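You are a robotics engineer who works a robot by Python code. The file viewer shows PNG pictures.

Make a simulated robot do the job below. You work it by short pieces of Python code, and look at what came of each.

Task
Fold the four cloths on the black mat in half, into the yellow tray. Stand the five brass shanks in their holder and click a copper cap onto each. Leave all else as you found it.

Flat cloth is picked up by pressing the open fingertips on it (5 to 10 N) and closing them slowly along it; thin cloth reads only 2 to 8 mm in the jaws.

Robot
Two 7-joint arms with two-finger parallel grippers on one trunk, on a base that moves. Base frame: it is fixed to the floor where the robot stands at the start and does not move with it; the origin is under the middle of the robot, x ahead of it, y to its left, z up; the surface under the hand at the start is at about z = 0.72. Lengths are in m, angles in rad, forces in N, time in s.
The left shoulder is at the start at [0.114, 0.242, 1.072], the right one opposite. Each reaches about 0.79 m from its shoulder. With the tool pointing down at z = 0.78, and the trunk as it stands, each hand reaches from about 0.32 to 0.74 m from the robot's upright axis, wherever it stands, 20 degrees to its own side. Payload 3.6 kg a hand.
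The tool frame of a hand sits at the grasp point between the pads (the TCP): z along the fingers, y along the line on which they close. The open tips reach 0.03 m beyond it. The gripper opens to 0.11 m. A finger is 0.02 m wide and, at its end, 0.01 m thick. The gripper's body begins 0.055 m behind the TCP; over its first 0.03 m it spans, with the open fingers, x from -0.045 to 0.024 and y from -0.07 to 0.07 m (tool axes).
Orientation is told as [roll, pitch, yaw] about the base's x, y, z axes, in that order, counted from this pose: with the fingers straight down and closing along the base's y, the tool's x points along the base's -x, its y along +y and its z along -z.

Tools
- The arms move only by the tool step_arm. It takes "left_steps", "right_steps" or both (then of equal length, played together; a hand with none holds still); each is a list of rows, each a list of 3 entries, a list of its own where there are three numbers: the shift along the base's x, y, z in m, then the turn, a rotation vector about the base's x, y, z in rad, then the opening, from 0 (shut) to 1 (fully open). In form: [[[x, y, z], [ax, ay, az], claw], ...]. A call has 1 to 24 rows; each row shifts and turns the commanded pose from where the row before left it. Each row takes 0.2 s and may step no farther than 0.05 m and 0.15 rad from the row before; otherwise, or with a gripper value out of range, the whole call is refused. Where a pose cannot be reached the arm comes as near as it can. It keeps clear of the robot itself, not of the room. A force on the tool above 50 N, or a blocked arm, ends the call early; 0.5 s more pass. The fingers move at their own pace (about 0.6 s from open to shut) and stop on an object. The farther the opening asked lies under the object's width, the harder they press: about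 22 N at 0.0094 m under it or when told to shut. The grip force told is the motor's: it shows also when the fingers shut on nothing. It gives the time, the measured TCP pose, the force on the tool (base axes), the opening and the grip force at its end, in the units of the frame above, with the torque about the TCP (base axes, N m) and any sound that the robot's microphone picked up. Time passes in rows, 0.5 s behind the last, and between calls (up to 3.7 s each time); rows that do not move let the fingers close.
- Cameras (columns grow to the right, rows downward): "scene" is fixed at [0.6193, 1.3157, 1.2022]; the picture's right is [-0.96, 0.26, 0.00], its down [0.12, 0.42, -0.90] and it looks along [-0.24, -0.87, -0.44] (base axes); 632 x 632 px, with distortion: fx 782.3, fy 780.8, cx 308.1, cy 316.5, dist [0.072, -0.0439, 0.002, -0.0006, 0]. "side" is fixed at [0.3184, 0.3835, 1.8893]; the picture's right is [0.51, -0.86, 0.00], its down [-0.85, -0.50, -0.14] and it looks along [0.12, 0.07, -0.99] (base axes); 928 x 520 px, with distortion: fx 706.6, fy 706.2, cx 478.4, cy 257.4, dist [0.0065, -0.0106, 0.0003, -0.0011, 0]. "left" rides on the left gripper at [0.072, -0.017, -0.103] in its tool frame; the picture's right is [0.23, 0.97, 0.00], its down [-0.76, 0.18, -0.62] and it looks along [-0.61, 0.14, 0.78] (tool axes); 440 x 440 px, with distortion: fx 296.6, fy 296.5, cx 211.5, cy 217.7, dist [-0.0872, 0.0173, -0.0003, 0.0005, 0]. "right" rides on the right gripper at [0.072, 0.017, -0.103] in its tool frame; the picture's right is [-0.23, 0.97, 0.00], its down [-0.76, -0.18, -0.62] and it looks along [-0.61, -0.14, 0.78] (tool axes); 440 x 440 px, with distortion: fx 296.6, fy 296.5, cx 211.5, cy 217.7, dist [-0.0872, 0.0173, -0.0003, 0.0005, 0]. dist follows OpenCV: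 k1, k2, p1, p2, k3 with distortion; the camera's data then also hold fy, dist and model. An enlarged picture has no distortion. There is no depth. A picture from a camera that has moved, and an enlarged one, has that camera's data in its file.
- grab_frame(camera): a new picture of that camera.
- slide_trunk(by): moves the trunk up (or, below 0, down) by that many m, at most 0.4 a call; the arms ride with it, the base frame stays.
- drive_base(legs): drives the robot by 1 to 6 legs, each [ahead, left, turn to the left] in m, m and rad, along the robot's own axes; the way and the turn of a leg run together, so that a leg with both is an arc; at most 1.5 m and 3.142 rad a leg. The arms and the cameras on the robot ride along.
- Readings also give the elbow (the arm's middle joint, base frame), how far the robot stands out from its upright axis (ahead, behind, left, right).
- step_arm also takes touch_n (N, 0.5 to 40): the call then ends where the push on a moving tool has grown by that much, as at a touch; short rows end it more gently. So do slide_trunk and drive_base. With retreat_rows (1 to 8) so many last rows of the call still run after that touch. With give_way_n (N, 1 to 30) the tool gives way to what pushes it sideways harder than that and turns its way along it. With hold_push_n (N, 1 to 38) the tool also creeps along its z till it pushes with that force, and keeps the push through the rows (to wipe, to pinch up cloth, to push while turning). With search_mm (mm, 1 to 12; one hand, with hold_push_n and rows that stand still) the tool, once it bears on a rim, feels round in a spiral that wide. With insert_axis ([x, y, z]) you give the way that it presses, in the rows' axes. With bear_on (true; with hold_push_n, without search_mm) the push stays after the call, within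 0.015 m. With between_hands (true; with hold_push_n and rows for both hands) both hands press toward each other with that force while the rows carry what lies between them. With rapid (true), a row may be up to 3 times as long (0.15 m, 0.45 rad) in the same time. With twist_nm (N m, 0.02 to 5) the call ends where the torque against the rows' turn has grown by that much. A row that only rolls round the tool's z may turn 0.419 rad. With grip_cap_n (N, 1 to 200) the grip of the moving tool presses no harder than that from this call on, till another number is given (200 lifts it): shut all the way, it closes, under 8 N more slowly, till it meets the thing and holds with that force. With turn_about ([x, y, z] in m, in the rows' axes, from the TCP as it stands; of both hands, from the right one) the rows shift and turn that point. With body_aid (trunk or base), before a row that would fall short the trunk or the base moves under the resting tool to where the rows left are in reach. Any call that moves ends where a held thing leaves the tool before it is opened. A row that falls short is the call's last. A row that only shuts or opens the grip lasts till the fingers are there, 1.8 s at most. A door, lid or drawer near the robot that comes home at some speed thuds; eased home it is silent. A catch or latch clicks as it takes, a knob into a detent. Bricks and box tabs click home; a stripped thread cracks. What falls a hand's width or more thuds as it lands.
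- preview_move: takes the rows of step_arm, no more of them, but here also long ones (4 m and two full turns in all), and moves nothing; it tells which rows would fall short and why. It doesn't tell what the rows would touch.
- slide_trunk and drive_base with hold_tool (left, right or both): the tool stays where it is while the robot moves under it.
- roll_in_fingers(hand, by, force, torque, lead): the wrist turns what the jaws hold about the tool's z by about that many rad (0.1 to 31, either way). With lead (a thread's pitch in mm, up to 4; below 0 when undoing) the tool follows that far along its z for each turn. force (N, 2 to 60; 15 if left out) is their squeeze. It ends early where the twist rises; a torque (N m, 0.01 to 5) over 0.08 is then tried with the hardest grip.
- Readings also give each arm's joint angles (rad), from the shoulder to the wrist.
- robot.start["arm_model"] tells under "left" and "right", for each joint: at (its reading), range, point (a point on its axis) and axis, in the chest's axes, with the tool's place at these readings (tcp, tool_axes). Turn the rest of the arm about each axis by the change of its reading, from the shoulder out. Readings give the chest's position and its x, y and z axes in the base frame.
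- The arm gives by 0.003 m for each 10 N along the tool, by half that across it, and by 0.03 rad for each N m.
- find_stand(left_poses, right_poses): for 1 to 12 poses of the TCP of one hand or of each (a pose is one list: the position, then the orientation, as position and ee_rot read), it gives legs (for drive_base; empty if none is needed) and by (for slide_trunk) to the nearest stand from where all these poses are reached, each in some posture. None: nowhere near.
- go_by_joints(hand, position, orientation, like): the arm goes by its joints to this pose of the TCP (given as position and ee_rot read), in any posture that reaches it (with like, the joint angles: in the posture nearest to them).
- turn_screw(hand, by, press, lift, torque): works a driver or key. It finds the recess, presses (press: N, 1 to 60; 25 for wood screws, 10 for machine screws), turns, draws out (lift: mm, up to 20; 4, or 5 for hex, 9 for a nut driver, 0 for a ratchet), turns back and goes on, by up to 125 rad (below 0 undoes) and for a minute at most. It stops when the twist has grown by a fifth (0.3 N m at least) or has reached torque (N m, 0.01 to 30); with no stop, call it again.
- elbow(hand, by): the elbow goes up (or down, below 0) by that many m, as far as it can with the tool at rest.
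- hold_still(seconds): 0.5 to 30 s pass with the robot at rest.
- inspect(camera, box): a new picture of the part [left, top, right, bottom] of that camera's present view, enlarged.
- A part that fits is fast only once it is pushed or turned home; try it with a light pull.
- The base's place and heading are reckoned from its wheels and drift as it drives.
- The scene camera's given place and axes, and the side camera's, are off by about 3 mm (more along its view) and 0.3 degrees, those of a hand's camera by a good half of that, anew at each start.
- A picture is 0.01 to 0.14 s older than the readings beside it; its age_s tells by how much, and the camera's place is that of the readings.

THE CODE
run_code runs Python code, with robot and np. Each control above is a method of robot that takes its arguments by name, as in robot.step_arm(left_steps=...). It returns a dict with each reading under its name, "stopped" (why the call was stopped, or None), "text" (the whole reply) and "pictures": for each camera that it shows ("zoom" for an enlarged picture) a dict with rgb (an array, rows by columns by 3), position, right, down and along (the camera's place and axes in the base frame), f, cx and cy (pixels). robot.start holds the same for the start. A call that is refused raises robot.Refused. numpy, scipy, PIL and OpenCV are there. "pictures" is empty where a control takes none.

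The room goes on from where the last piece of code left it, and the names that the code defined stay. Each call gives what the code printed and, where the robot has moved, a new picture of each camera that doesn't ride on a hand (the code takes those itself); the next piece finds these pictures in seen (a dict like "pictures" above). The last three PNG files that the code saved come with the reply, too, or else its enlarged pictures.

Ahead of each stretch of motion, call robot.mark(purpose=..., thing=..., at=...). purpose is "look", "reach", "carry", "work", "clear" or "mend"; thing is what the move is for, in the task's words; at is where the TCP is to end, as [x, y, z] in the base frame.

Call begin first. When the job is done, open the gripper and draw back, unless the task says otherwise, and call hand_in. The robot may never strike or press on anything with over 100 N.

Request:
begin()

```text
The code runs in /workdir/runs/start0.
time: 0.0
left_position: [0.3872, 0.4096, 0.9919]
left_ee_rot: [-0.005, 0.003, -0.006]
left_wrist_force: [0.0, 0.0, 0.0]
left_wrist_torque: [0.0, 0.0, 0.0]
left_width: 0.1099
left_grasp_force: 0.0
left_joint angles: [1.269, 1.496, -0.579, 2.142, 2.793, -2.536, 1.674]
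left_elbow: [0.1599, 0.5522, 1.0709]
right_position: [0.3507, 0.0288, 0.9549]
right_ee_rot: [0.003, 0.002, -0.007]
right_wrist_force: [0.0, 0.0, 0.0]
right_wrist_torque: [0.0, 0.0, 0.0]
right_width: 0.1099
right_grasp_force: 0.1
right_joint angles: [2.258, 0.127, -1.67, 2.033, 2.414, -1.613, 2.334]
right_elbow: [0.4008, -0.2521, 1.1971]
trunk travel left (down, up): [-0.19, 0.573]
robot x, y, heading: [-0.0032, -0.0027, -0.001]
stands out: [0.47, 0.31, 0.62, 0.31]
chest position: [0.0952, 0.0, 1.077]
chest axes: [[0.9646, -0.0001, -0.2636], [0.0, 1.0, -0.0002], [0.2636, 0.0002, 0.9646]]
at 0 s; pictures: scene, side
```

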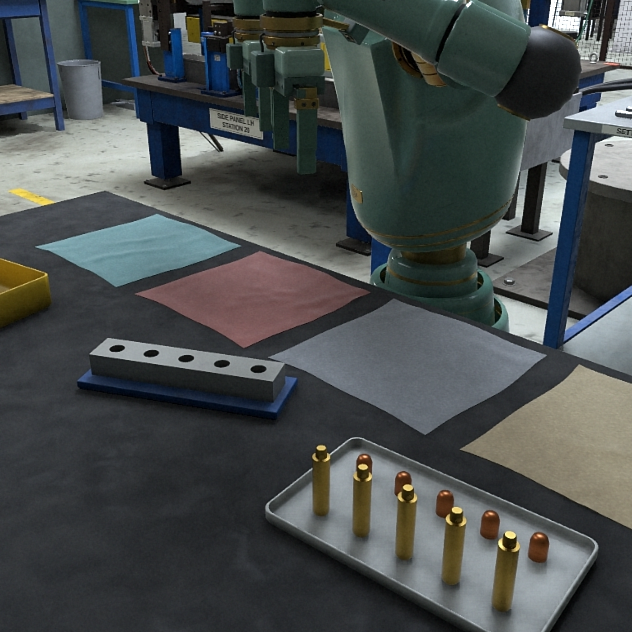

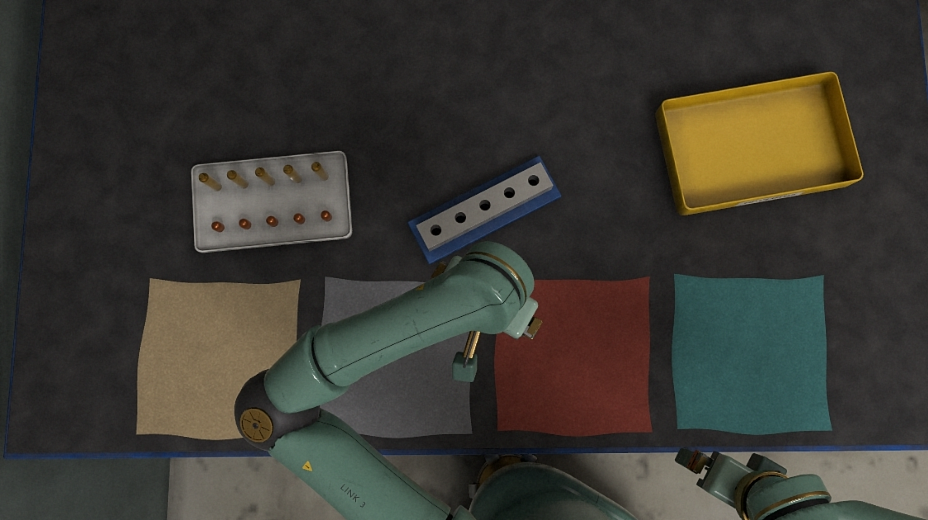

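```python
import cv2, json
from PIL import Image
st=robot.start
print(st.keys())
for k,v in st['pictures'].items():
    print(k,{a:(b if a!='rgb' else b.shape) for a,b in v.items()})
print(json.dumps(st['arm_model'],default=str))
print(st['text'])
r=robot.inspect(camera='side',box=[180,130,370,270])
print({a:(b if a!='rgb' else b.shape) for a,b in r['pictures']['zoom'].items()})
r=robot.inspect(camera='side',box=[390,130,590,280])
r=robot.inspect(camera='side',box=[640,55,880,235])
```

```text
dict_keys(['stopped', 'text', 'time', 'left_position', 'left_ee_rot', 'left_wrist_force', 'left_wrist_torque', 'left_width', 'left_grasp_force', 'left_joint angles', 'left_elbow', 'right_position', 'right_ee_rot', 'right_wrist_force', 'right_wrist_torque', 'right_width', 'right_grasp_force', 'right_joint angles', 'right_elbow', 'trunk travel left (down, up)', 'robot x, y, heading', 'stands out', 'chest position', 'chest axes', 'pictures', 'arm_model'])
scene {'position': array([0.6193, 1.3157, 1.2022]), 'right': array([-0.9643,  0.2647,  0.    ]), 'down': array([ 0.1156,  0.4213, -0.8995]), 'along': array([-0.2381, -0.8674, -0.4369]), 'f': 782.3, 'cx': 308.1, 'cy': 316.5, 'fy': 780.8, 'dist': array([ 0.072 , -0.0439,  0.002 , -0.0006,  0.    ]), 'model': 'radial', 'age_s': 0.119, 'rgb': (632, 632, 3)}
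right {'position': array([0.2787, 0.0464, 1.0585]), 'right': array([0.2358, 0.9718, 0.0016]), 'down': array([ 0.7618, -0.1859,  0.6206]), 'along': array([ 0.6035, -0.1451, -0.7841]), 'f': 296.6, 'cx': 211.5, 'cy': 217.7, 'fy': 296.5, 'dist': array([-0.0872,  0.0173, -0.0003,  0.0005,  0.    ]), 'model': 'radial', 'age_s': 0.13, 'rgb': (440, 440, 3)}
left {'position': array([0.3155, 0.394 , 1.0956]), 'right': array([-0.2219,  0.975 , -0.0052]), 'down': array([0.7647, 0.1774, 0.6194]), 'along': array([ 0.6049,  0.1335, -0.7851]), 'f': 296.6, 'cx': 211.5, 'cy': 217.7, 'fy': 296.5, 'dist': array([-0.0872,  0.0173, -0.0003,  0.0005,  0.    ]), 'model': 'radial', 'age_s': 0.114, 'rgb': (440, 440, 3)}
side {'position': array([0.3184, 0.3835, 1.8893]), 'right': array([ 0.5067, -0.8621,  0.    ]), 'down': array([-0.8531, -0.5014, -0.1444]), 'along': array([ 0.1245,  0.0732, -0.9895]), 'f': 706.6, 'cx': 478.4, 'cy': 257.4, 'fy': 706.2, 'dist': array([ 0.0065, -0.0106,  0.0003, -0.0011,  0.    ]), 'model': 'radial', 'age_s': 0.126, 'rgb': (520, 928, 3)}
{"left": {"at": [1.26833, 1.49505, -0.58032, 2.14117, 2.792, -2.53596, 1.67447], "range": [[-1.15192, 2.96706], [-0.40143, 2.56563], [-2.56563, 2.56563], [0.03491, 2.51327], [-2.86234, 2.86234], [-2.86234, 2.86234], [-3.00197, 3.00197]], "point": [[0.0193, 0.1734, 0.0002], [0.0193, 0.2415, 0.0002], [0.0261, 0.3348, -0.0019], [0.0643, 0.5514, 0.0118], [0.1344, 0.5223, 0.0717], [0.2538, 0.41, 0.1789], [0.2682, 0.4098, 0.1258]], "axis": [[0.0001, -1.0, -0.0002], [0.2974, -0.0002, 0.9548], [-0.0722, -0.9971, 0.0223], [0.6332, -0.0631, -0.7714], [-0.6097, 0.5734, -0.5473], [-0.9615, 0.0958, 0.2576], [-0.2611, 0.0048, 0.9653]], "slides": [false, false, false, false, false, false, false], "tcp": [0.3034, 0.4091, -0.0045], "tool_axes": [[-0.9653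, 0.0044, -0.2612], [0.0055, 1.0, -0.0035], [0.2611, -0.0048, -0.9653]]}, "right": {"at": [2.25811, 0.12706, -1.66941, 2.03244, 2.41449, -1.61303, 2.33316], "range": [[-1.15192, 2.96706], [-0.40143, 2.56563], [-2.56563, 2.56563], [0.03491, 2.51327], [-2.86234, 2.86234], [-2.86234, 2.86234], [-3.00197, 3.00197]], "point": [[0.0193, -0.1739, 0.0001], [0.0194, -0.2419, 0.0001], [0.0911, -0.2538, 0.059], [0.2631, -0.2527, 0.1967], [0.267, -0.1566, 0.1877], [0.2281, 0.0276, 0.1335], [0.2425, 0.0278, 0.0804]], "axis": [[0.0001, -1.0, -0.0002], [0.6348, 0.0002, -0.7726], [0.7664, -0.1269, 0.6297], [-0.6221, 0.0975, 0.7768], [-0.1982, 0.9403, -0.2768], [0.7393, 0.595, -0.3154], [0.262, 0.0036, -0.9651]], "slides": [false, false, false, false, false, false, false], "tcp": [0.2779, 0.0282, -0.0499], "tool_axes": [[-0.9651, 0.0077, -0.2619], [0.0065, 1.0, 0.0055], [0.262, 0.0036, -0.9651]]}}
time: 0.0
left_position: [0.3872, 0.4096, 0.9919]
left_ee_rot: [-0.005, 0.003, -0.006]
left_wrist_force: [0.0, 0.0, 0.0]
left_wrist_torque: [0.0, 0.0, 0.0]
left_width: 0.1099
left_grasp_force: 0.0
left_joint angles: [1.269, 1.496, -0.579, 2.142, 2.793, -2.536, 1.674]
left_elbow: [0.1599, 0.5522, 1.0709]
right_position: [0.3507, 0.0288, 0.9549]
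right_ee_rot: [0.003, 0.002, -0.007]
right_wrist_force: [0.0, 0.0, 0.0]
right_wrist_torque: [0.0, 0.0, 0.0]
right_width: 0.1099
right_grasp_force: 0.1
right_joint angles: [2.258, 0.127, -1.67, 2.033, 2.414, -1.613, 2.334]
right_elbow: [0.4008, -0.2521, 1.1971]
trunk travel left (down, up): [-0.19, 0.573]
robot x, y, heading: [-0.0032, -0.0027, -0.001]
stands out: [0.47, 0.31, 0.62, 0.31]
chest position: [0.0952, 0.0, 1.077]
chest axes: [[0.9646, -0.0001, -0.2636], [0.0, 1.0, -0.0002], [0.2636, 0.0002, 0.9646]]
{'position': array([0.3184, 0.3835, 1.8893]), 'right': array([ 0.5067, -0.8621,  0.    ]), 'down': array([-0.8531, -0.5014, -0.1444]), 'along': array([ 0.1245,  0.0732, -0.9895]), 'f': 2616.3, 'cx': 1215.7, 'cy': 471.5, 'age_s': 0.126, 'rgb': (518, 928, 3)}
at 0 s; pictures: 002_zoom.png, 003_zoom.png, 004_zoom.png
```

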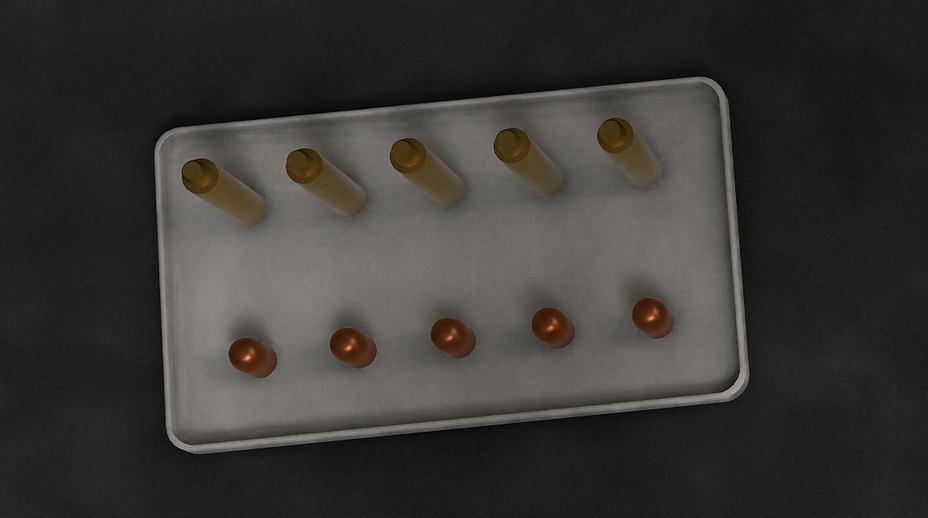

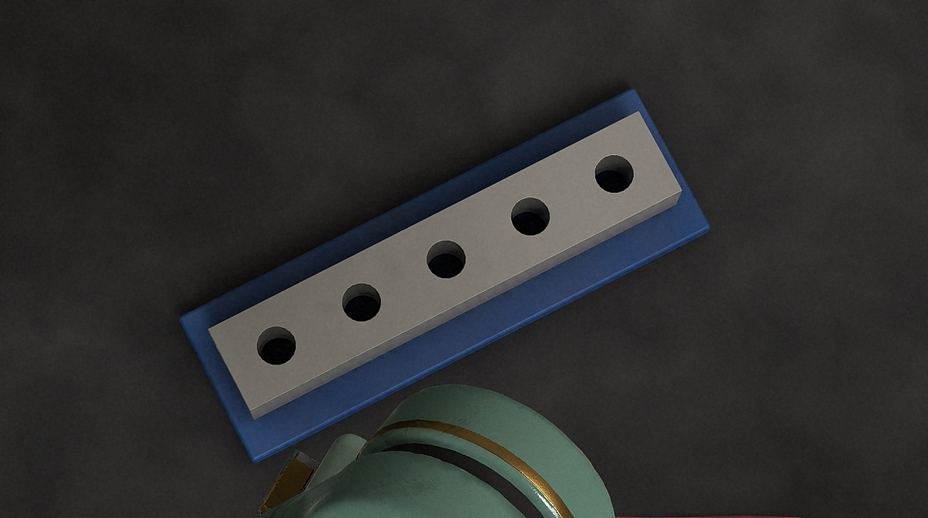

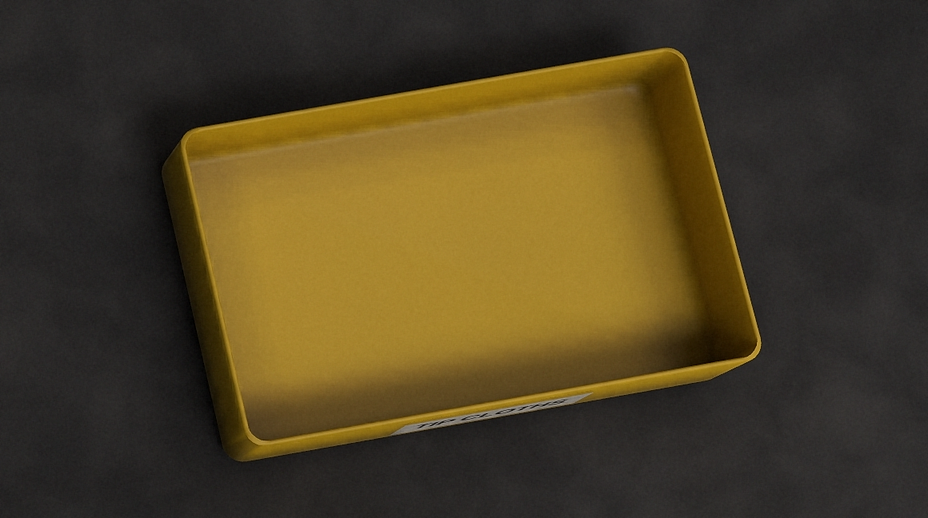

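```python
Image.fromarray(np.hstack([st['pictures']['left']['rgb'],st['pictures']['right']['rgb']])).save('hands.png')
zs1=robot.inspect(camera='scene',box=[290,420,590,632])['pictures']['zoom']
zs2=robot.inspect(camera='scene',box=[65,280,315,440])['pictures']['zoom']
Image.fromarray(zs1['rgb']).save('a.png');Image.fromarray(zs2['rgb']).save('b.png')
print(zs1['rgb'].shape)
```

```text
(632, 632, 3)
at 0 s; pictures: hands.png, a.png, b.png
```

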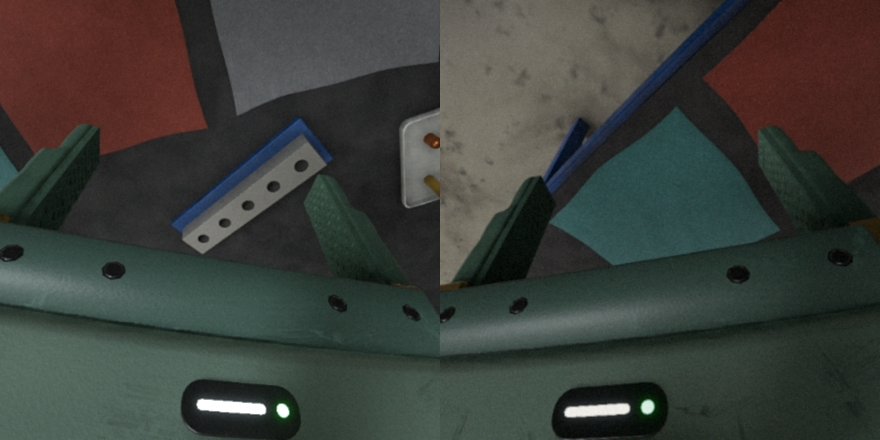

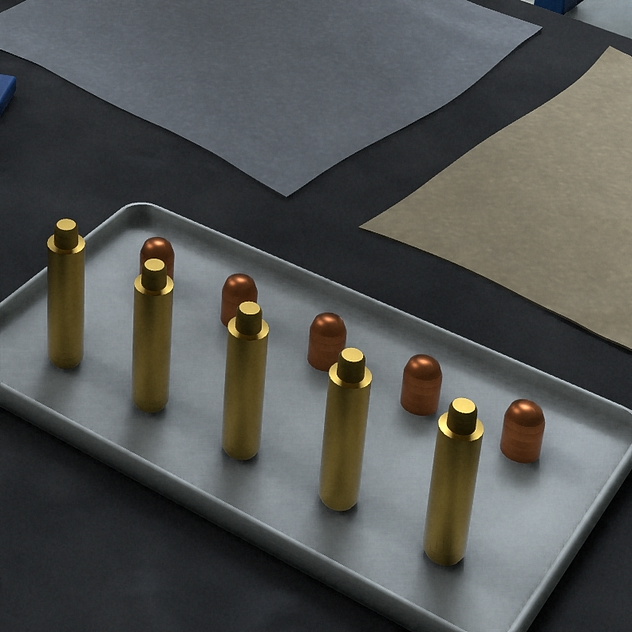

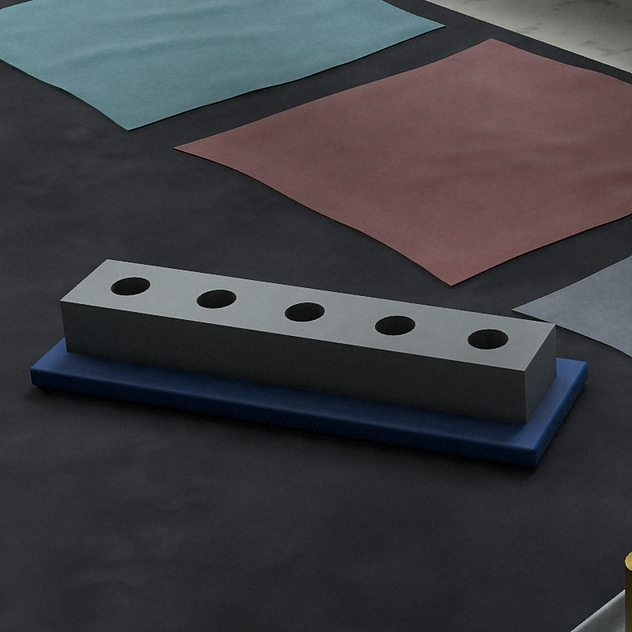

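```python
from scipy.spatial.transform import Rotation as Rot
from scipy.optimize import least_squares
np.set_printoptions(precision=4,suppress=True,linewidth=160)
def camR(p):
    M=np.array([p['right'],p['down'],p['along']],float)
    U,S,Vt=np.linalg.svd(M); return U@Vt
def K(p): return np.array([[p['f'],0,p['cx']],[0,p.get('fy',p['f']),p['cy']],[0,0,1.]])
def D(p): return np.array(p.get('dist',np.zeros(5)),float)
def ray(p,u,v):
    n=cv2.undistortPoints(np.array([[[u,v]]],float),K(p),D(p)).ravel()
    d=camR(p).T@np.array([n[0],n[1],1.]); return np.array(p['position'],float),d/np.linalg.norm(d)
def onz(p,u,v,z):
    o,d=ray(p,u,v); return o+d*(z-o[2])/d[2]
def proj(p,X):
    X=np.atleast_2d(np.array(X,float)); c=(X-np.array(p['position']))@camR(p).T
    uv,_=cv2.projectPoints(c,np.zeros(3),np.zeros(3),K(p),D(p)); return uv.reshape(-1,2)
def tri(*obs):
    A=np.zeros((3,3));b=np.zeros(3);rs=[]
    for p,u,v in obs:
        o,d=ray(p,u,v);M=np.eye(3)-np.outer(d,d);A+=M;b+=M@o;rs.append((o,M))
    X=np.linalg.solve(A,b); return X,[round(float(np.linalg.norm(M@(X-o)))*1000,1) for o,M in rs]
S0=st['pictures']['side'];C0=st['pictures']['scene'];L0=st['pictures']['left'];R0=st['pictures']['right']
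pairs={'teal far-right':((824,275),(36,247)),'teal far-left':((675,274),(116,286)),'teal near-right':((832,430),(158,214)),'teal near-left':((678,429),(241,246)),
'red far-right':((650,277),(134,294)),'red near-right':((652,432),(259,251)),'red near-left':((497,430),(370,293)),
'grey far-left':((325,277),(426,435)),'grey near-right':((472,433),(393,299)),'tan far-right':((301,280),(460,449))}
for k,(a,b) in pairs.items(): print(k,*tri((S0,*a),(C0,*b)))
zt=robot.inspect(camera='side',box=[180,130,370,270])['pictures']['zoom']
zh=robot.inspect(camera='side',box=[390,130,590,280])['pictures']['zoom']
zy=robot.inspect(camera='side',box=[640,55,880,235])['pictures']['zoom']
print('holes')
for a,b in zip([(276,345),(361.5,302),(446,259),(530.5,216),(614,173.5)],[(488,339),(395,325),(304.5,312),(216,299),(130,286)]): print(*tri((zh,*a),(zs2,*b)))
print('shank tops')
for a,b in zip([(192,169),(298,160),(403,150),(508,140),(612,129)],[(462,405),(352,355),(250,308),(154,265),(66,225)]): print(*tri((zt,*a),(zs1,*b)))
print('corners of holder top')
for a,b in zip([(208,329),(252,408),(682,190),(640,112)],[(526,370),(556,325),(107,259),(61,301)]): print(*tri((zh,*a),(zs2,*b)))
Image.fromarray(zs1['rgb']).save('a.png')
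```

```text
teal far-right [ 0.7341 -0.0438  0.7145] [0.1, 0.1]
teal far-left [0.6096 0.1725 0.7175] [1.4, 1.4]
teal near-right [ 0.5136 -0.1676  0.7156] [0.7, 0.7]
teal near-left [0.3901 0.0482 0.7159] [2.6, 2.6]
red far-right [0.5848 0.2058 0.7155] [1.8, 1.8]
red near-right [0.365  0.0824 0.7167] [3.0, 3.0]
red near-left [0.2405 0.3002 0.7175] [2.9, 2.9]
grey far-left [0.3095 0.6726 0.7197] [1.9, 1.9]
grey near-right [0.216  0.3327 0.7189] [2.9, 2.9]
tan far-right [0.285  0.7045 0.719 ] [1.9, 1.9]
holes
[0.4663 0.5498 0.7569] [1.6, 1.6]
[0.5045 0.5257 0.7567] [1.6, 1.6]
[0.5427 0.5019 0.7563] [1.5, 1.5]
[0.581  0.4779 0.756 ] [1.4, 1.4]
[0.6191 0.454  0.7559] [1.3, 1.3]
shank tops
[0.3483 0.9096 0.7945] [2.2, 2.2]
[0.3745 0.8732 0.7936] [1.8, 1.8]
[0.4009 0.8369 0.7934] [1.5, 1.5]
[0.4277 0.8005 0.7929] [1.6, 1.6]
[0.4545 0.7646 0.7928] [1.4, 1.4]
corners of holder top
[0.4563 0.5814 0.7573] [1.4, 1.4]
[0.4341 0.5443 0.7564] [1.0, 1.0]
[0.6285 0.4221 0.7556] [1.2, 1.2]
[0.6515 0.4584 0.7549] [0.9, 0.9]
at 0 s; pictures: a.png
```

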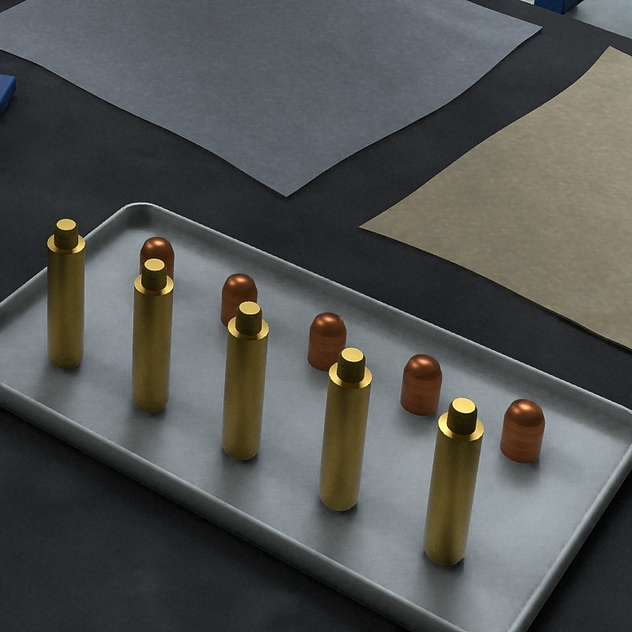

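```python
z1=robot.inspect(camera='scene',box=[330,60,632,400])['pictures']['zoom']
z2=robot.inspect(camera='side',box=[0,380,460,520])['pictures']['zoom']
z3=robot.inspect(camera='side',box=[440,380,928,520])['pictures']['zoom']
for n_,z in zip('abc',(z1,z2,z3)): Image.fromarray(z['rgb']).save(n_+'.png')
for uv in [(5,457),(300,454),(600,451),(927,447)]: print(uv,onz(S0,*uv,0.715))
for uv in [(168,460),(168,519)]: print(uv,onz(S0,*uv,0.0),onz(S0,*uv,0.72))
for uv in [(565,120),(600,85),(555,345),(632,132)]: print(uv,[onz(C0,*uv,z) for z in (0,0.7,0.9)])
```

```text
(5, 457) [-0.1996  0.9622  0.715 ]
(300, 454) [0.0444 0.5558 0.715 ]
(600, 451) [0.2933 0.1409 0.715 ]
(927, 447) [ 0.5669 -0.3126  0.715 ]
(168, 460) [-0.3077  0.9468  0.    ] [-0.0691  0.7321  0.72  ]
(168, 519) [-0.4292  0.8645 -0.    ] [-0.1443  0.6812  0.72  ]
(565, 120) [array([-2.6689, -3.7032,  0.    ]), array([-0.7543, -0.7809,  0.7   ]), array([-0.2073,  0.0541,  0.9   ])]
(600, 85) [array([-3.7419, -4.8923,  0.    ]), array([-1.2025, -1.2776,  0.7   ]), array([-0.477 , -0.2448,  0.9   ])]
(555, 345) [array([-0.7546, -0.6547,  0.    ]), array([0.0454, 0.4926, 0.7   ]), array([0.2739, 0.8204, 0.9   ])]
(632, 132) [array([-2.8813, -3.2356,  0.    ]), array([-0.843 , -0.5855,  0.7   ]), array([-0.2606,  0.1716,  0.9   ])]
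at 0 s; pictures: a.png, b.png, c.png
```

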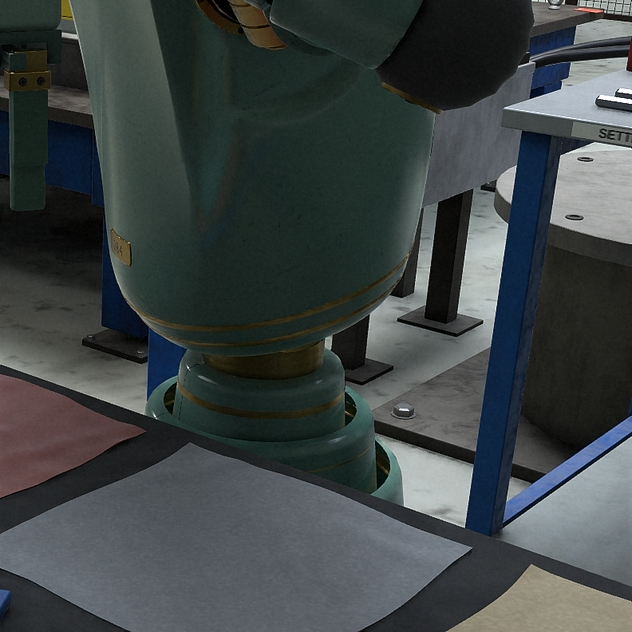

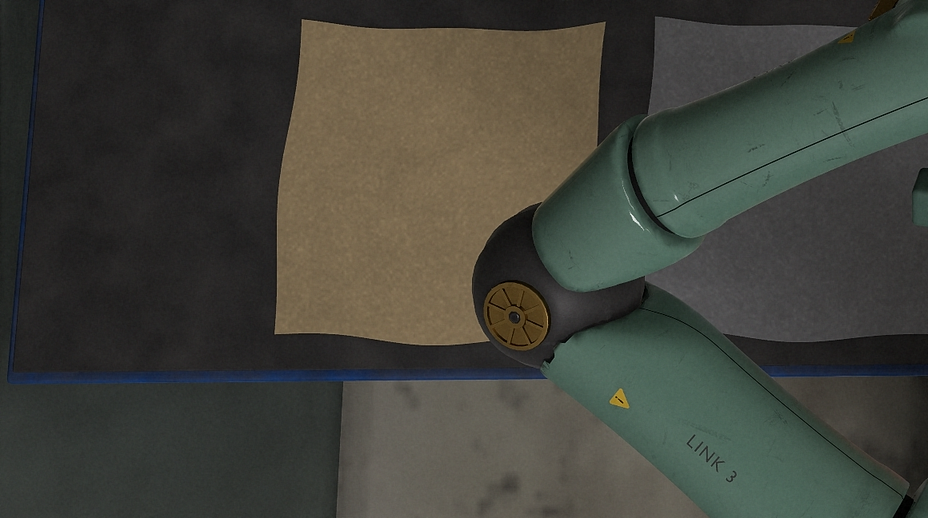

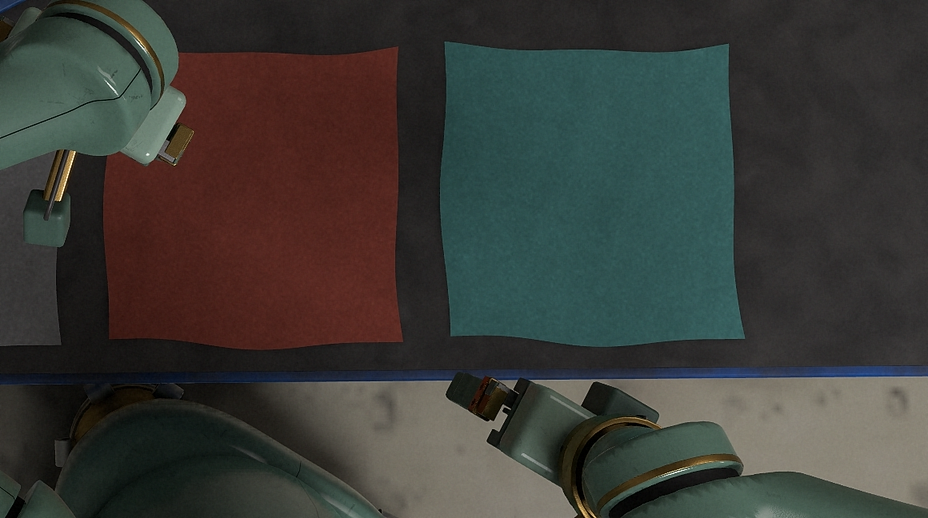

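```python
TH=np.radians(31.0); Nn=np.array([np.cos(TH),np.sin(TH),0]); Tt=np.array([-np.sin(TH),np.cos(TH),0]); Zz=np.array([0,0,1.])
def nt(X): X=np.array(X,float); return np.stack([X@Nn,X@Tt,X[...,2]],-1)
def W(n,t,z): return n*Nn+t*Tt+z*Zz
zc=robot.inspect(camera='scene',box=[0,235,105,340])['pictures']['zoom'];Image.fromarray(zc['rgb']).save('a.png')
ZM=0.718
cl={}
for name,box in dict(teal=[655,260,850,450],red=[480,260,670,450],grey=[300,260,490,450],tan=[120,260,320,450]).items():
    cl[name]=robot.inspect(camera='side',box=box)['pictures']['zoom']
Image.fromarray(np.hstack([cl[k]['rgb'][:,180:750] for k in ('red','teal')])).save('b.png')
Image.fromarray(np.hstack([cl[k]['rgb'][:,180:750] for k in ('tan','grey')])).save('c.png')
for k,uvs in dict(teal=[(675,274),(824,275),(832,430.5),(678,429)],red=[(650,277),(652,432),(497,430.5)],grey=[(325,277),(472,433.5)],tan=[(150,279),(301,280),(136,433)]).items():
    print(k,[nt(onz(S0,*uv,ZM))[:2] for uv in uvs])
print('wheel',nt(onz(S0,505,457,0.15)),nt(onz(S0,505,457,0.3)))
print('wall',nt(onz(S0,169,460,0)),nt(onz(S0,167,519,0)))
for uv in [(430,250),(372,237),(352,200),(345,170)]:
    o,d=ray(C0,*uv); s=-(o[1])/d[1]; print(uv,o+d*s)
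```

```text
teal [array([ 0.6102, -0.165 ]), array([ 0.6062, -0.4138]), array([ 0.3529, -0.4064]), array([ 0.3576, -0.1572])]
red [array([ 0.6055, -0.123 ]), array([ 0.3533, -0.1149]), array([0.3581, 0.1357])]
grey [array([0.6108, 0.4191]), array([0.3538, 0.1761])]
tan [array([0.6104, 0.7098]), array([0.6062, 0.4589]), array([0.3604, 0.7178])]
wheel [0.2418 0.1033 0.15  ] [0.2615 0.1086 0.3   ]
wall [0.2238 0.9675 0.    ] [0.0774 0.9646 0.    ]
(430, 250) [0.0119 0.     0.6522]
(372, 237) [0.1328 0.     0.6909]
(352, 200) [0.1746 0.     0.767 ]
(345, 170) [0.1893 0.     0.8241]
at 0 s; pictures: a.png, b.png, c.png
```

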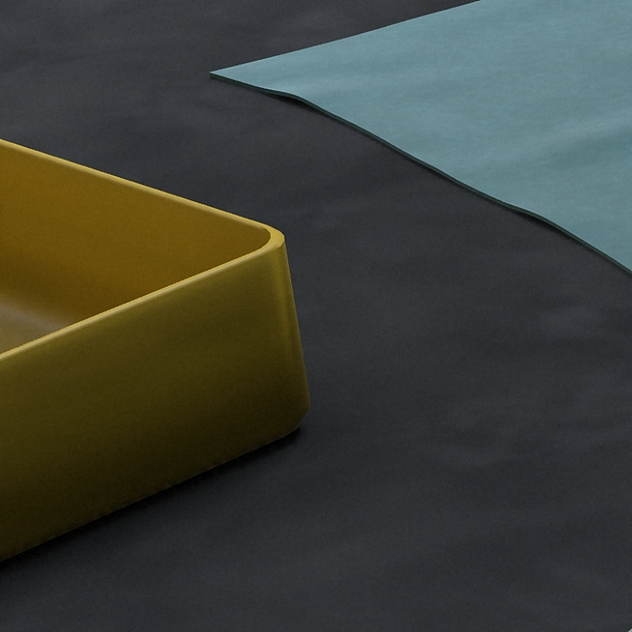

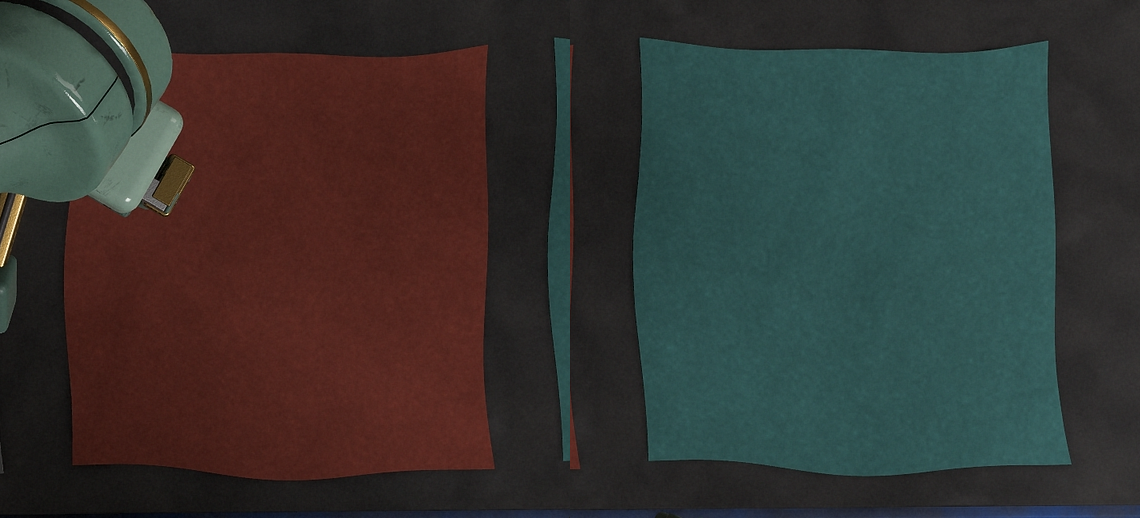

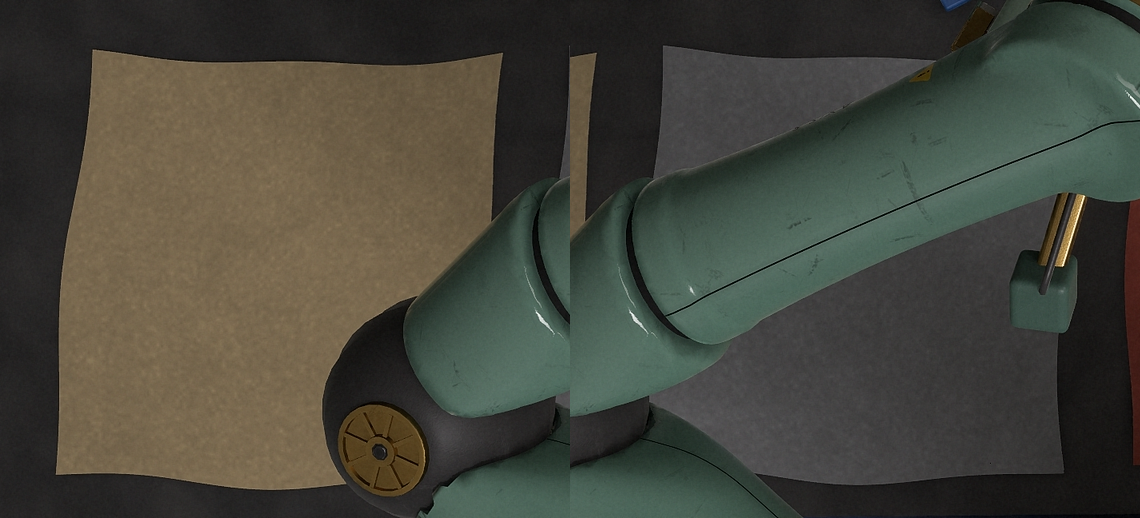

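```python
b=onz(zc,300,428,ZM);print('tray bottom corner',nt(b))
X,e=tri((zc,279,234),(zy,253,443));print('rim corner',nt(X),e)
zr=X[2]
rim=[nt(onz(zy,*uv,zr)) for uv in [(186,133),(680,44),(761,354),(250,441)]];print(np.array(rim))
flo=[nt(onz(zy,*uv,ZM+0.003)) for uv in [(650,90),(712,352)]];print(flo)
print([nt(onz(zy,*uv,ZM)) for uv in [(160,168),(228,463)]])
# cloth centroids
def mask_pts(p,col,tol=0.06,z=ZM):
    im=p['rgb'].astype(float); im=cv2.GaussianBlur(im,(5,5),0); ch=im/(im.sum(2,keepdims=True)+1e-6); c=np.array(col,float);c/=c.sum()
    m=((np.linalg.norm(ch-c,axis=2)<tol)&(im.sum(2)>100)).astype(np.uint8)
    cs,_=cv2.findContours(m,cv2.RETR_EXTERNAL,cv2.CHAIN_APPROX_NONE); c=max(cs,key=cv2.contourArea)[:,0]
    return np.array([nt(onz(p,u,v,z)) for u,v in c])
P=mask_pts(cl['teal'],cl['teal']['rgb'][260,460]);M=cv2.moments(P[:,:2].astype(np.float32));print('teal',M['m00'],M['m10']/M['m00'],M['m01']/M['m00'],P.min(0),P.max(0))
for t in np.linspace(-0.40,-0.17,7):
    q=P[abs(P[:,1]-t)<0.002];print(round(t,3),q[:,0].min().round(4),q[:,0].max().round(4),((q[:,0].min()+q[:,0].max())/2).round(4))
def poses(n,t,z,h=0.085,a=0):
    u=np.array([-np.sin(a),np.cos(a)])
    return [list(W(n+h*u[0],t+h*u[1],z))+[0,0,TH+a-np.pi/2]],[list(W(n-h*u[0],t-h*u[1],z))+[0,0,TH+a+np.pi/2]]
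for nm,ps in dict(red=[(0.478,0.005,0.75)],teal=[(0.478,-0.285,0.75)],tray=[(0.87,-0.29,0.76),(0.75,-0.29,0.9)],tan=[(0.478,0.59,0.75)]).items():
    Lp=[];Rp=[]
    for p in ps:
        l,r=poses(*p);Lp+=l;Rp+=r
    try: print(nm,robot.find_stand(left_poses=Lp,right_poses=Rp)['text'])
    except Exception as ex: print(nm,ex)
```

```text
tray bottom corner [ 0.7194 -0.1733  0.718 ]
rim corner [ 0.7128 -0.1777  0.7649] [2.0, 2.0]
[[ 0.8942 -0.1473  0.7649]
 [ 0.9454 -0.4371  0.7649]
 [ 0.7599 -0.4679  0.7649]
 [ 0.7123 -0.1748  0.7649]]
[array([ 0.9351, -0.4402,  0.721 ]), array([ 0.7727, -0.4637,  0.721 ])]
[array([ 0.8901, -0.1437,  0.718 ]), array([ 0.7093, -0.1753,  0.718 ])]
teal 0.06244888771749202 0.4780596805105413 -0.2815720886002273 [ 0.3478 -0.4125  0.718 ] [ 0.6109 -0.1518  0.718 ]
-0.4 0.3536 0.6049 0.4793
-0.362 0.3534 0.5998 0.4766
-0.323 0.3503 0.6008 0.4755
-0.285 0.3483 0.6024 0.4754
-0.247 0.351 0.6021 0.4766
-0.208 0.3572 0.6043 0.4808
-0.17 0.3581 0.6103 0.4842
red legs: [[0.0, 0.15, 0.0]]
by: 0.0
teal legs: []
by: -0.1
tray legs: None
by: None
tan legs: [[0.0, 0.375, 0.0], [0.0, 0.0, 0.524]]
by: 0.0
at 0 s; pictures: scene, side
```

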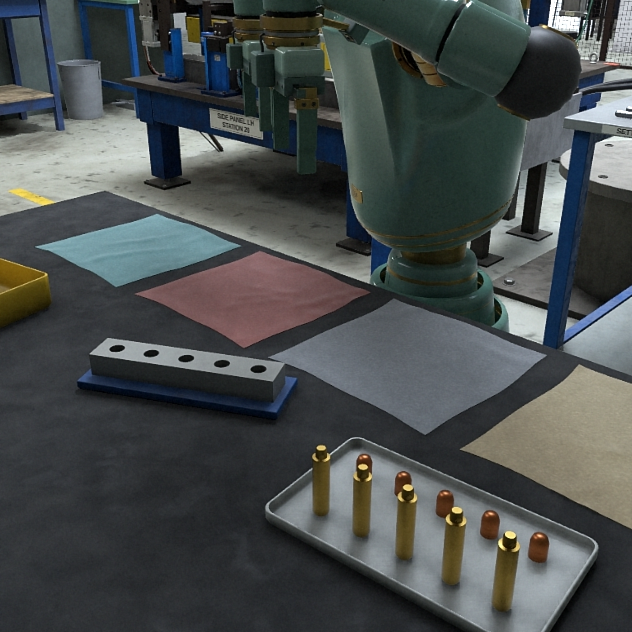

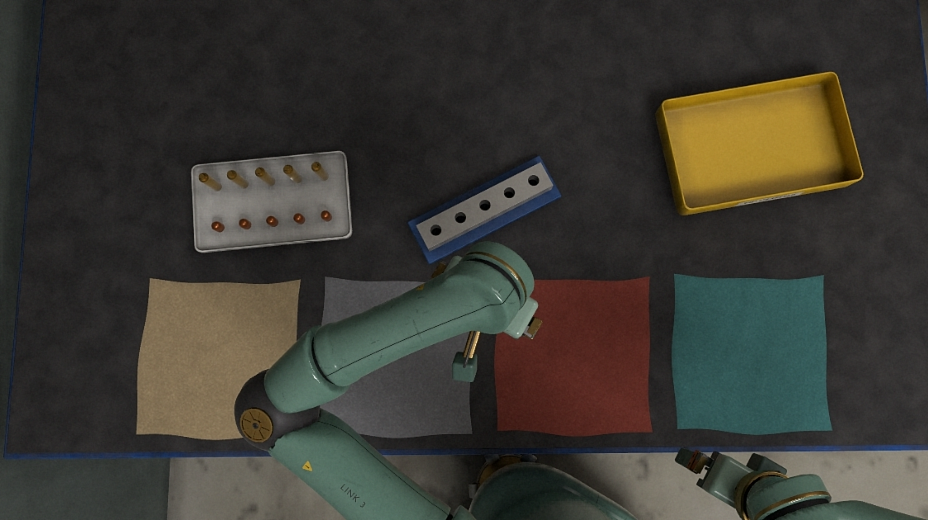

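```python
AM=st['arm_model']; R00=np.diag([-1.,1,-1])
def R_of(rpy): return Rot.from_euler('xyz',rpy).as_matrix()@R00
def rpy_of(R): return Rot.from_matrix(R@R00).as_euler('xyz')
def Rz(a): return Rot.from_rotvec([0,0,a]).as_matrix()
def Rv(v): return Rot.from_rotvec(v).as_matrix()
def fk(h,q,full=False):
    m=AM[h];R=np.eye(3);p=np.zeros(3);pts=[]
    for i in range(7):
        a=np.array(m['axis'][i]);a/=np.linalg.norm(a);c=np.array(m['point'][i])
        pts.append(R@c+p)
        Ri=Rv(a*(q[i]-m['at'][i])); p=p+R@(c-Ri@c); R=R@Ri
    T=R@np.array(m['tcp'])+p; A=R@np.array(m['tool_axes']).T
    return (T,A,np.array(pts)) if full else (T,A)
def chest(r): return np.array(r['chest position']),np.array(r['chest axes']).T
cp,cR=chest(st)
for h in ('left','right'):
    T,A,pts=fk(h,st[h+'_joint angles'],True);print(cp+cR@T,rpy_of(cR@A),cp+cR@pts[3])
S={'r':st}
def pose(h): r=S['r'];return np.array(r[h+'_position']),R_of(r[h+'_ee_rot'])
def rows_between(p0,R0,wps):
    rows=[]
    for p,R,g in wps:
        rows.append([list(map(float,p-p0)),list(map(float,Rot.from_matrix(R@R0.T).as_rotvec())),float(g)]);p0,R0=p,R
    return rows
def Rhand(h,a,tilt=0):
    # a: direction (base frame) on which the fingers close; tilt: fingers lean toward a
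    R=R_of([0,0,a+(-np.pi/2 if h=='left' else np.pi/2)])
    return Rv(np.array([np.sin(a),-np.cos(a),0])*tilt)@R
def two(c,a,tilt=0,hh=0.08):
    u=np.array([-np.sin(a),np.cos(a),0]);return {'left':(c+hh*u,Rhand('left',a,tilt)),'right':(c-hh*u,Rhand('right',a,tilt))}
def prev(seq):
    kw={}
    for h in seq[0]:
        kw[h+'_steps']=rows_between(*pose(h),[(s[h][0],s[h][1],0.5) for s in seq])
    return robot.preview_move(**kw)
r=prev([two(np.array([0.46,0,0.85]),0),two(np.array([0.46,0,0.75]),0),two(np.array([0.46,0,0.9]),0),two(np.array([0.7,0,0.9]),0,0.5),two(np.array([0.8,0,0.88]),0,0.7),two(np.array([0.68,0,0.755]),0,0.55)])
print(r['text']);print(r.keys())
z=robot.inspect(camera='right',box=[40,0,320,280])['pictures']['zoom']
print([nt(onz(R0,140,120,zz)) for zz in (0,0.1)],nt(onz(R0,112,185,0.6)),nt(onz(S0,920,10,0.715)))
```

```text
[0.3865 0.4091 0.9932] [-0.005   0.0011 -0.0052] [0.1601 0.5514 1.0715]
[0.3501 0.028  0.9554] [ 0.0027  0.0015 -0.0082] [ 0.4009 -0.2527  1.1974]
every row is in reach
dict_keys(['stopped', 'text', 'every row is in reach', 'pictures'])
[array([ 0.3527, -0.5571,  0.    ]), array([ 0.3442, -0.5143,  0.1   ])] [ 0.339  -0.4341  0.6   ] [ 1.0777 -0.6244  0.715 ]
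at 0 s; pictures: scene, side, 024_zoom.png
```

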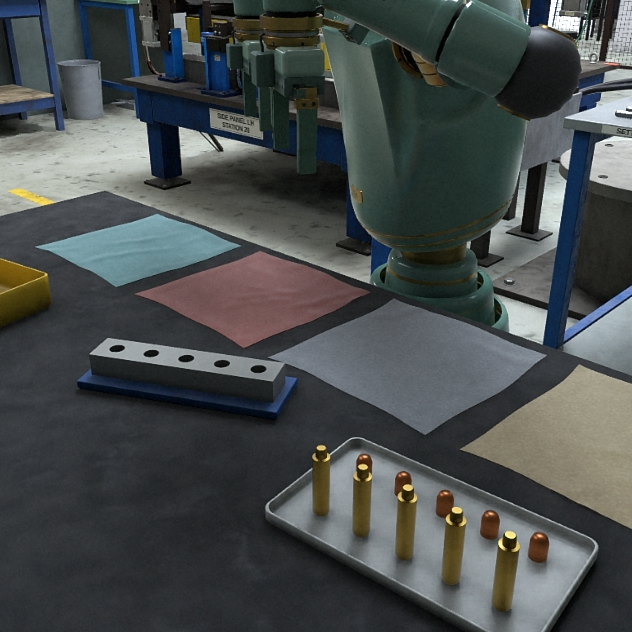

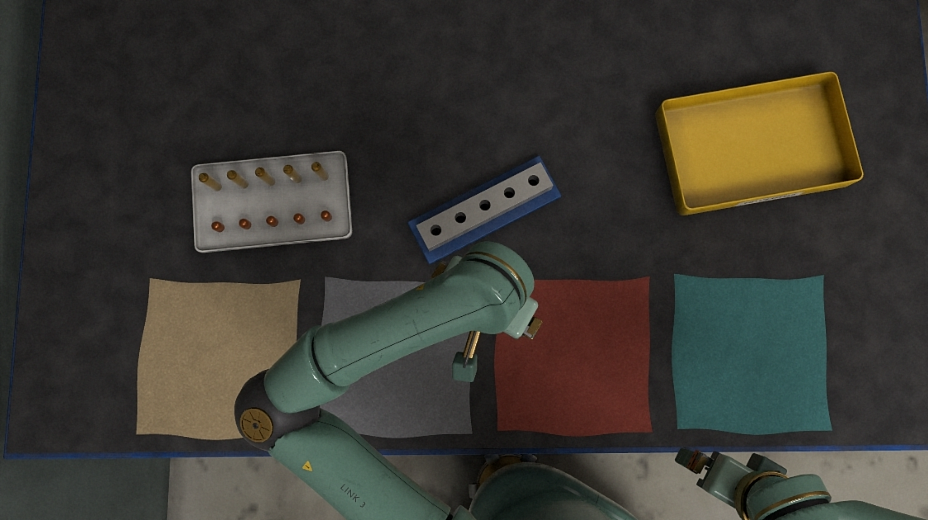

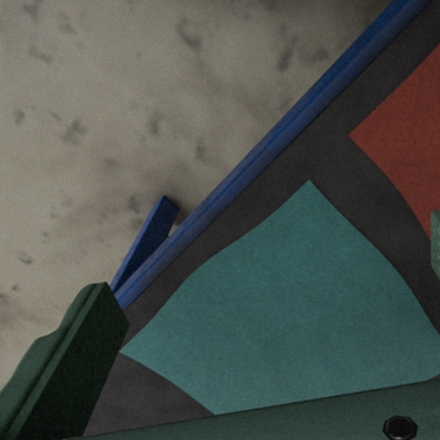

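```python
base=[two(np.array([0.46,0,0.85]),0),two(np.array([0.46,0,0.75]),0),two(np.array([0.46,0,0.9]),0)]
for x,z_,tl in [(0.7,0.76,0),(0.74,0.76,0),(0.78,0.76,0),(0.82,0.87,0.5),(0.86,0.87,0.7),(0.9,0.87,0.9),(0.74,0.755,0.5),(0.78,0.755,0.5)]:
    r=prev(base+[two(np.array([x,0,z_]),0,tl)]);print(x,z_,tl,r['text'][:400])
for hh in (0.07,0.06,0.05):
    r=prev([two(np.array([0.46,0,0.85]),0,0,hh),two(np.array([0.46,0,0.75]),0,0,hh)]);print(hh,r['text'][:400])
for x in (0.42,0.38,0.34):
    r=prev([two(np.array([x,0,0.85]),0,0),two(np.array([x,0,0.75]),0,0)]);print(x,r['text'][:400])
```

```text
0.7 0.76 0 left hand would fall short: row 4 (row 4: the arm is stretched; short by 0.018 m and 0.0 rad; the last pose is in reach with the trunk moved by -0.15 m; with body_aid the robot looks for a place from which the rows are in reach)
right hand would fall short: row 4 (row 4: the arm is stretched; short by 0.018 m and 0.0 rad; the last pose is in reach with the trunk moved by -0.15 m; with body_aid the
0.74 0.76 0 left hand would fall short: row 4 (row 4: the arm is stretched; short by 0.059 m and 0.0 rad; the last pose is in reach with the trunk moved by -0.1 m; with body_aid the robot looks for a place from which the rows are in reach)
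right hand would fall short: row 4 (row 4: the arm is stretched; short by 0.058 m and 0.0 rad; the last pose is in reach with the trunk moved by -0.1 m; with body_aid the r
0.78 0.76 0 left hand would fall short: row 4 (row 4: the arm is stretched; short by 0.099 m and 0.0 rad; no clear posture reaches the last pose from here; it does with the base 0.1 m ahead and 0.0 to the left and the trunk moved by -0.15; with body_aid the robot looks for a place from which the rows are in reach)
right hand would fall short: row 4 (row 4: the arm is stretched; short by 0.099 m and 0.0 rad; n
0.82 0.87 0.5 left hand would fall short: row 4 (row 4: the arm is stretched; short by 0.045 m and 0.052 rad; the last pose is in reach with the trunk moved by -0.1 m; with body_aid the robot looks for a place from which the rows are in reach)
right hand would fall short: row 4 (row 4: the arm is stretched; short by 0.045 m and 0.052 rad; the last pose is in reach with the trunk moved by -0.1 m; with body_aid t
0.86 0.87 0.7 left hand would fall short: row 4 (row 4: the arm is stretched; short by 0.06 m and 0.087 rad; the last pose is in reach with the trunk moved by -0.1 m; with body_aid the robot looks for a place from which the rows are in reach)
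right hand would fall short: row 4 (row 4: the arm is stretched; short by 0.059 m and 0.087 rad; the last pose is in reach with the trunk moved by -0.1 m; with body_aid th
0.9 0.87 0.9 left hand would fall short: row 4 (row 4: the arm is stretched; short by 0.079 m and 0.157 rad; the last pose is in reach with the trunk moved by -0.15 m; with body_aid the robot looks for a place from which the rows are in reach)
right hand would fall short: row 4 (row 4: the arm is stretched; short by 0.079 m and 0.157 rad; the last pose is in reach with the trunk moved by -0.15 m; with body_aid
0.74 0.755 0.5 every row is in reach
0.78 0.755 0.5 left hand would fall short: row 4 (row 4: the arm is stretched; short by 0.016 m and 0.017 rad; the last pose is in reach with the trunk moved by -0.1 m; with body_aid the robot looks for a place from which the rows are in reach)
right hand would fall short: row 4 (row 4: the arm is stretched; short by 0.016 m and 0.017 rad; the last pose is in reach with the trunk moved by -0.1 m; with body_aid t
0.07 every row is in reach
0.06 every row is in reach
0.05 every row is in reach
0.42 every row is in reach
0.38 every row is in reach
0.34 every row is in reach
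at 0 s; pictures: scene, side
```

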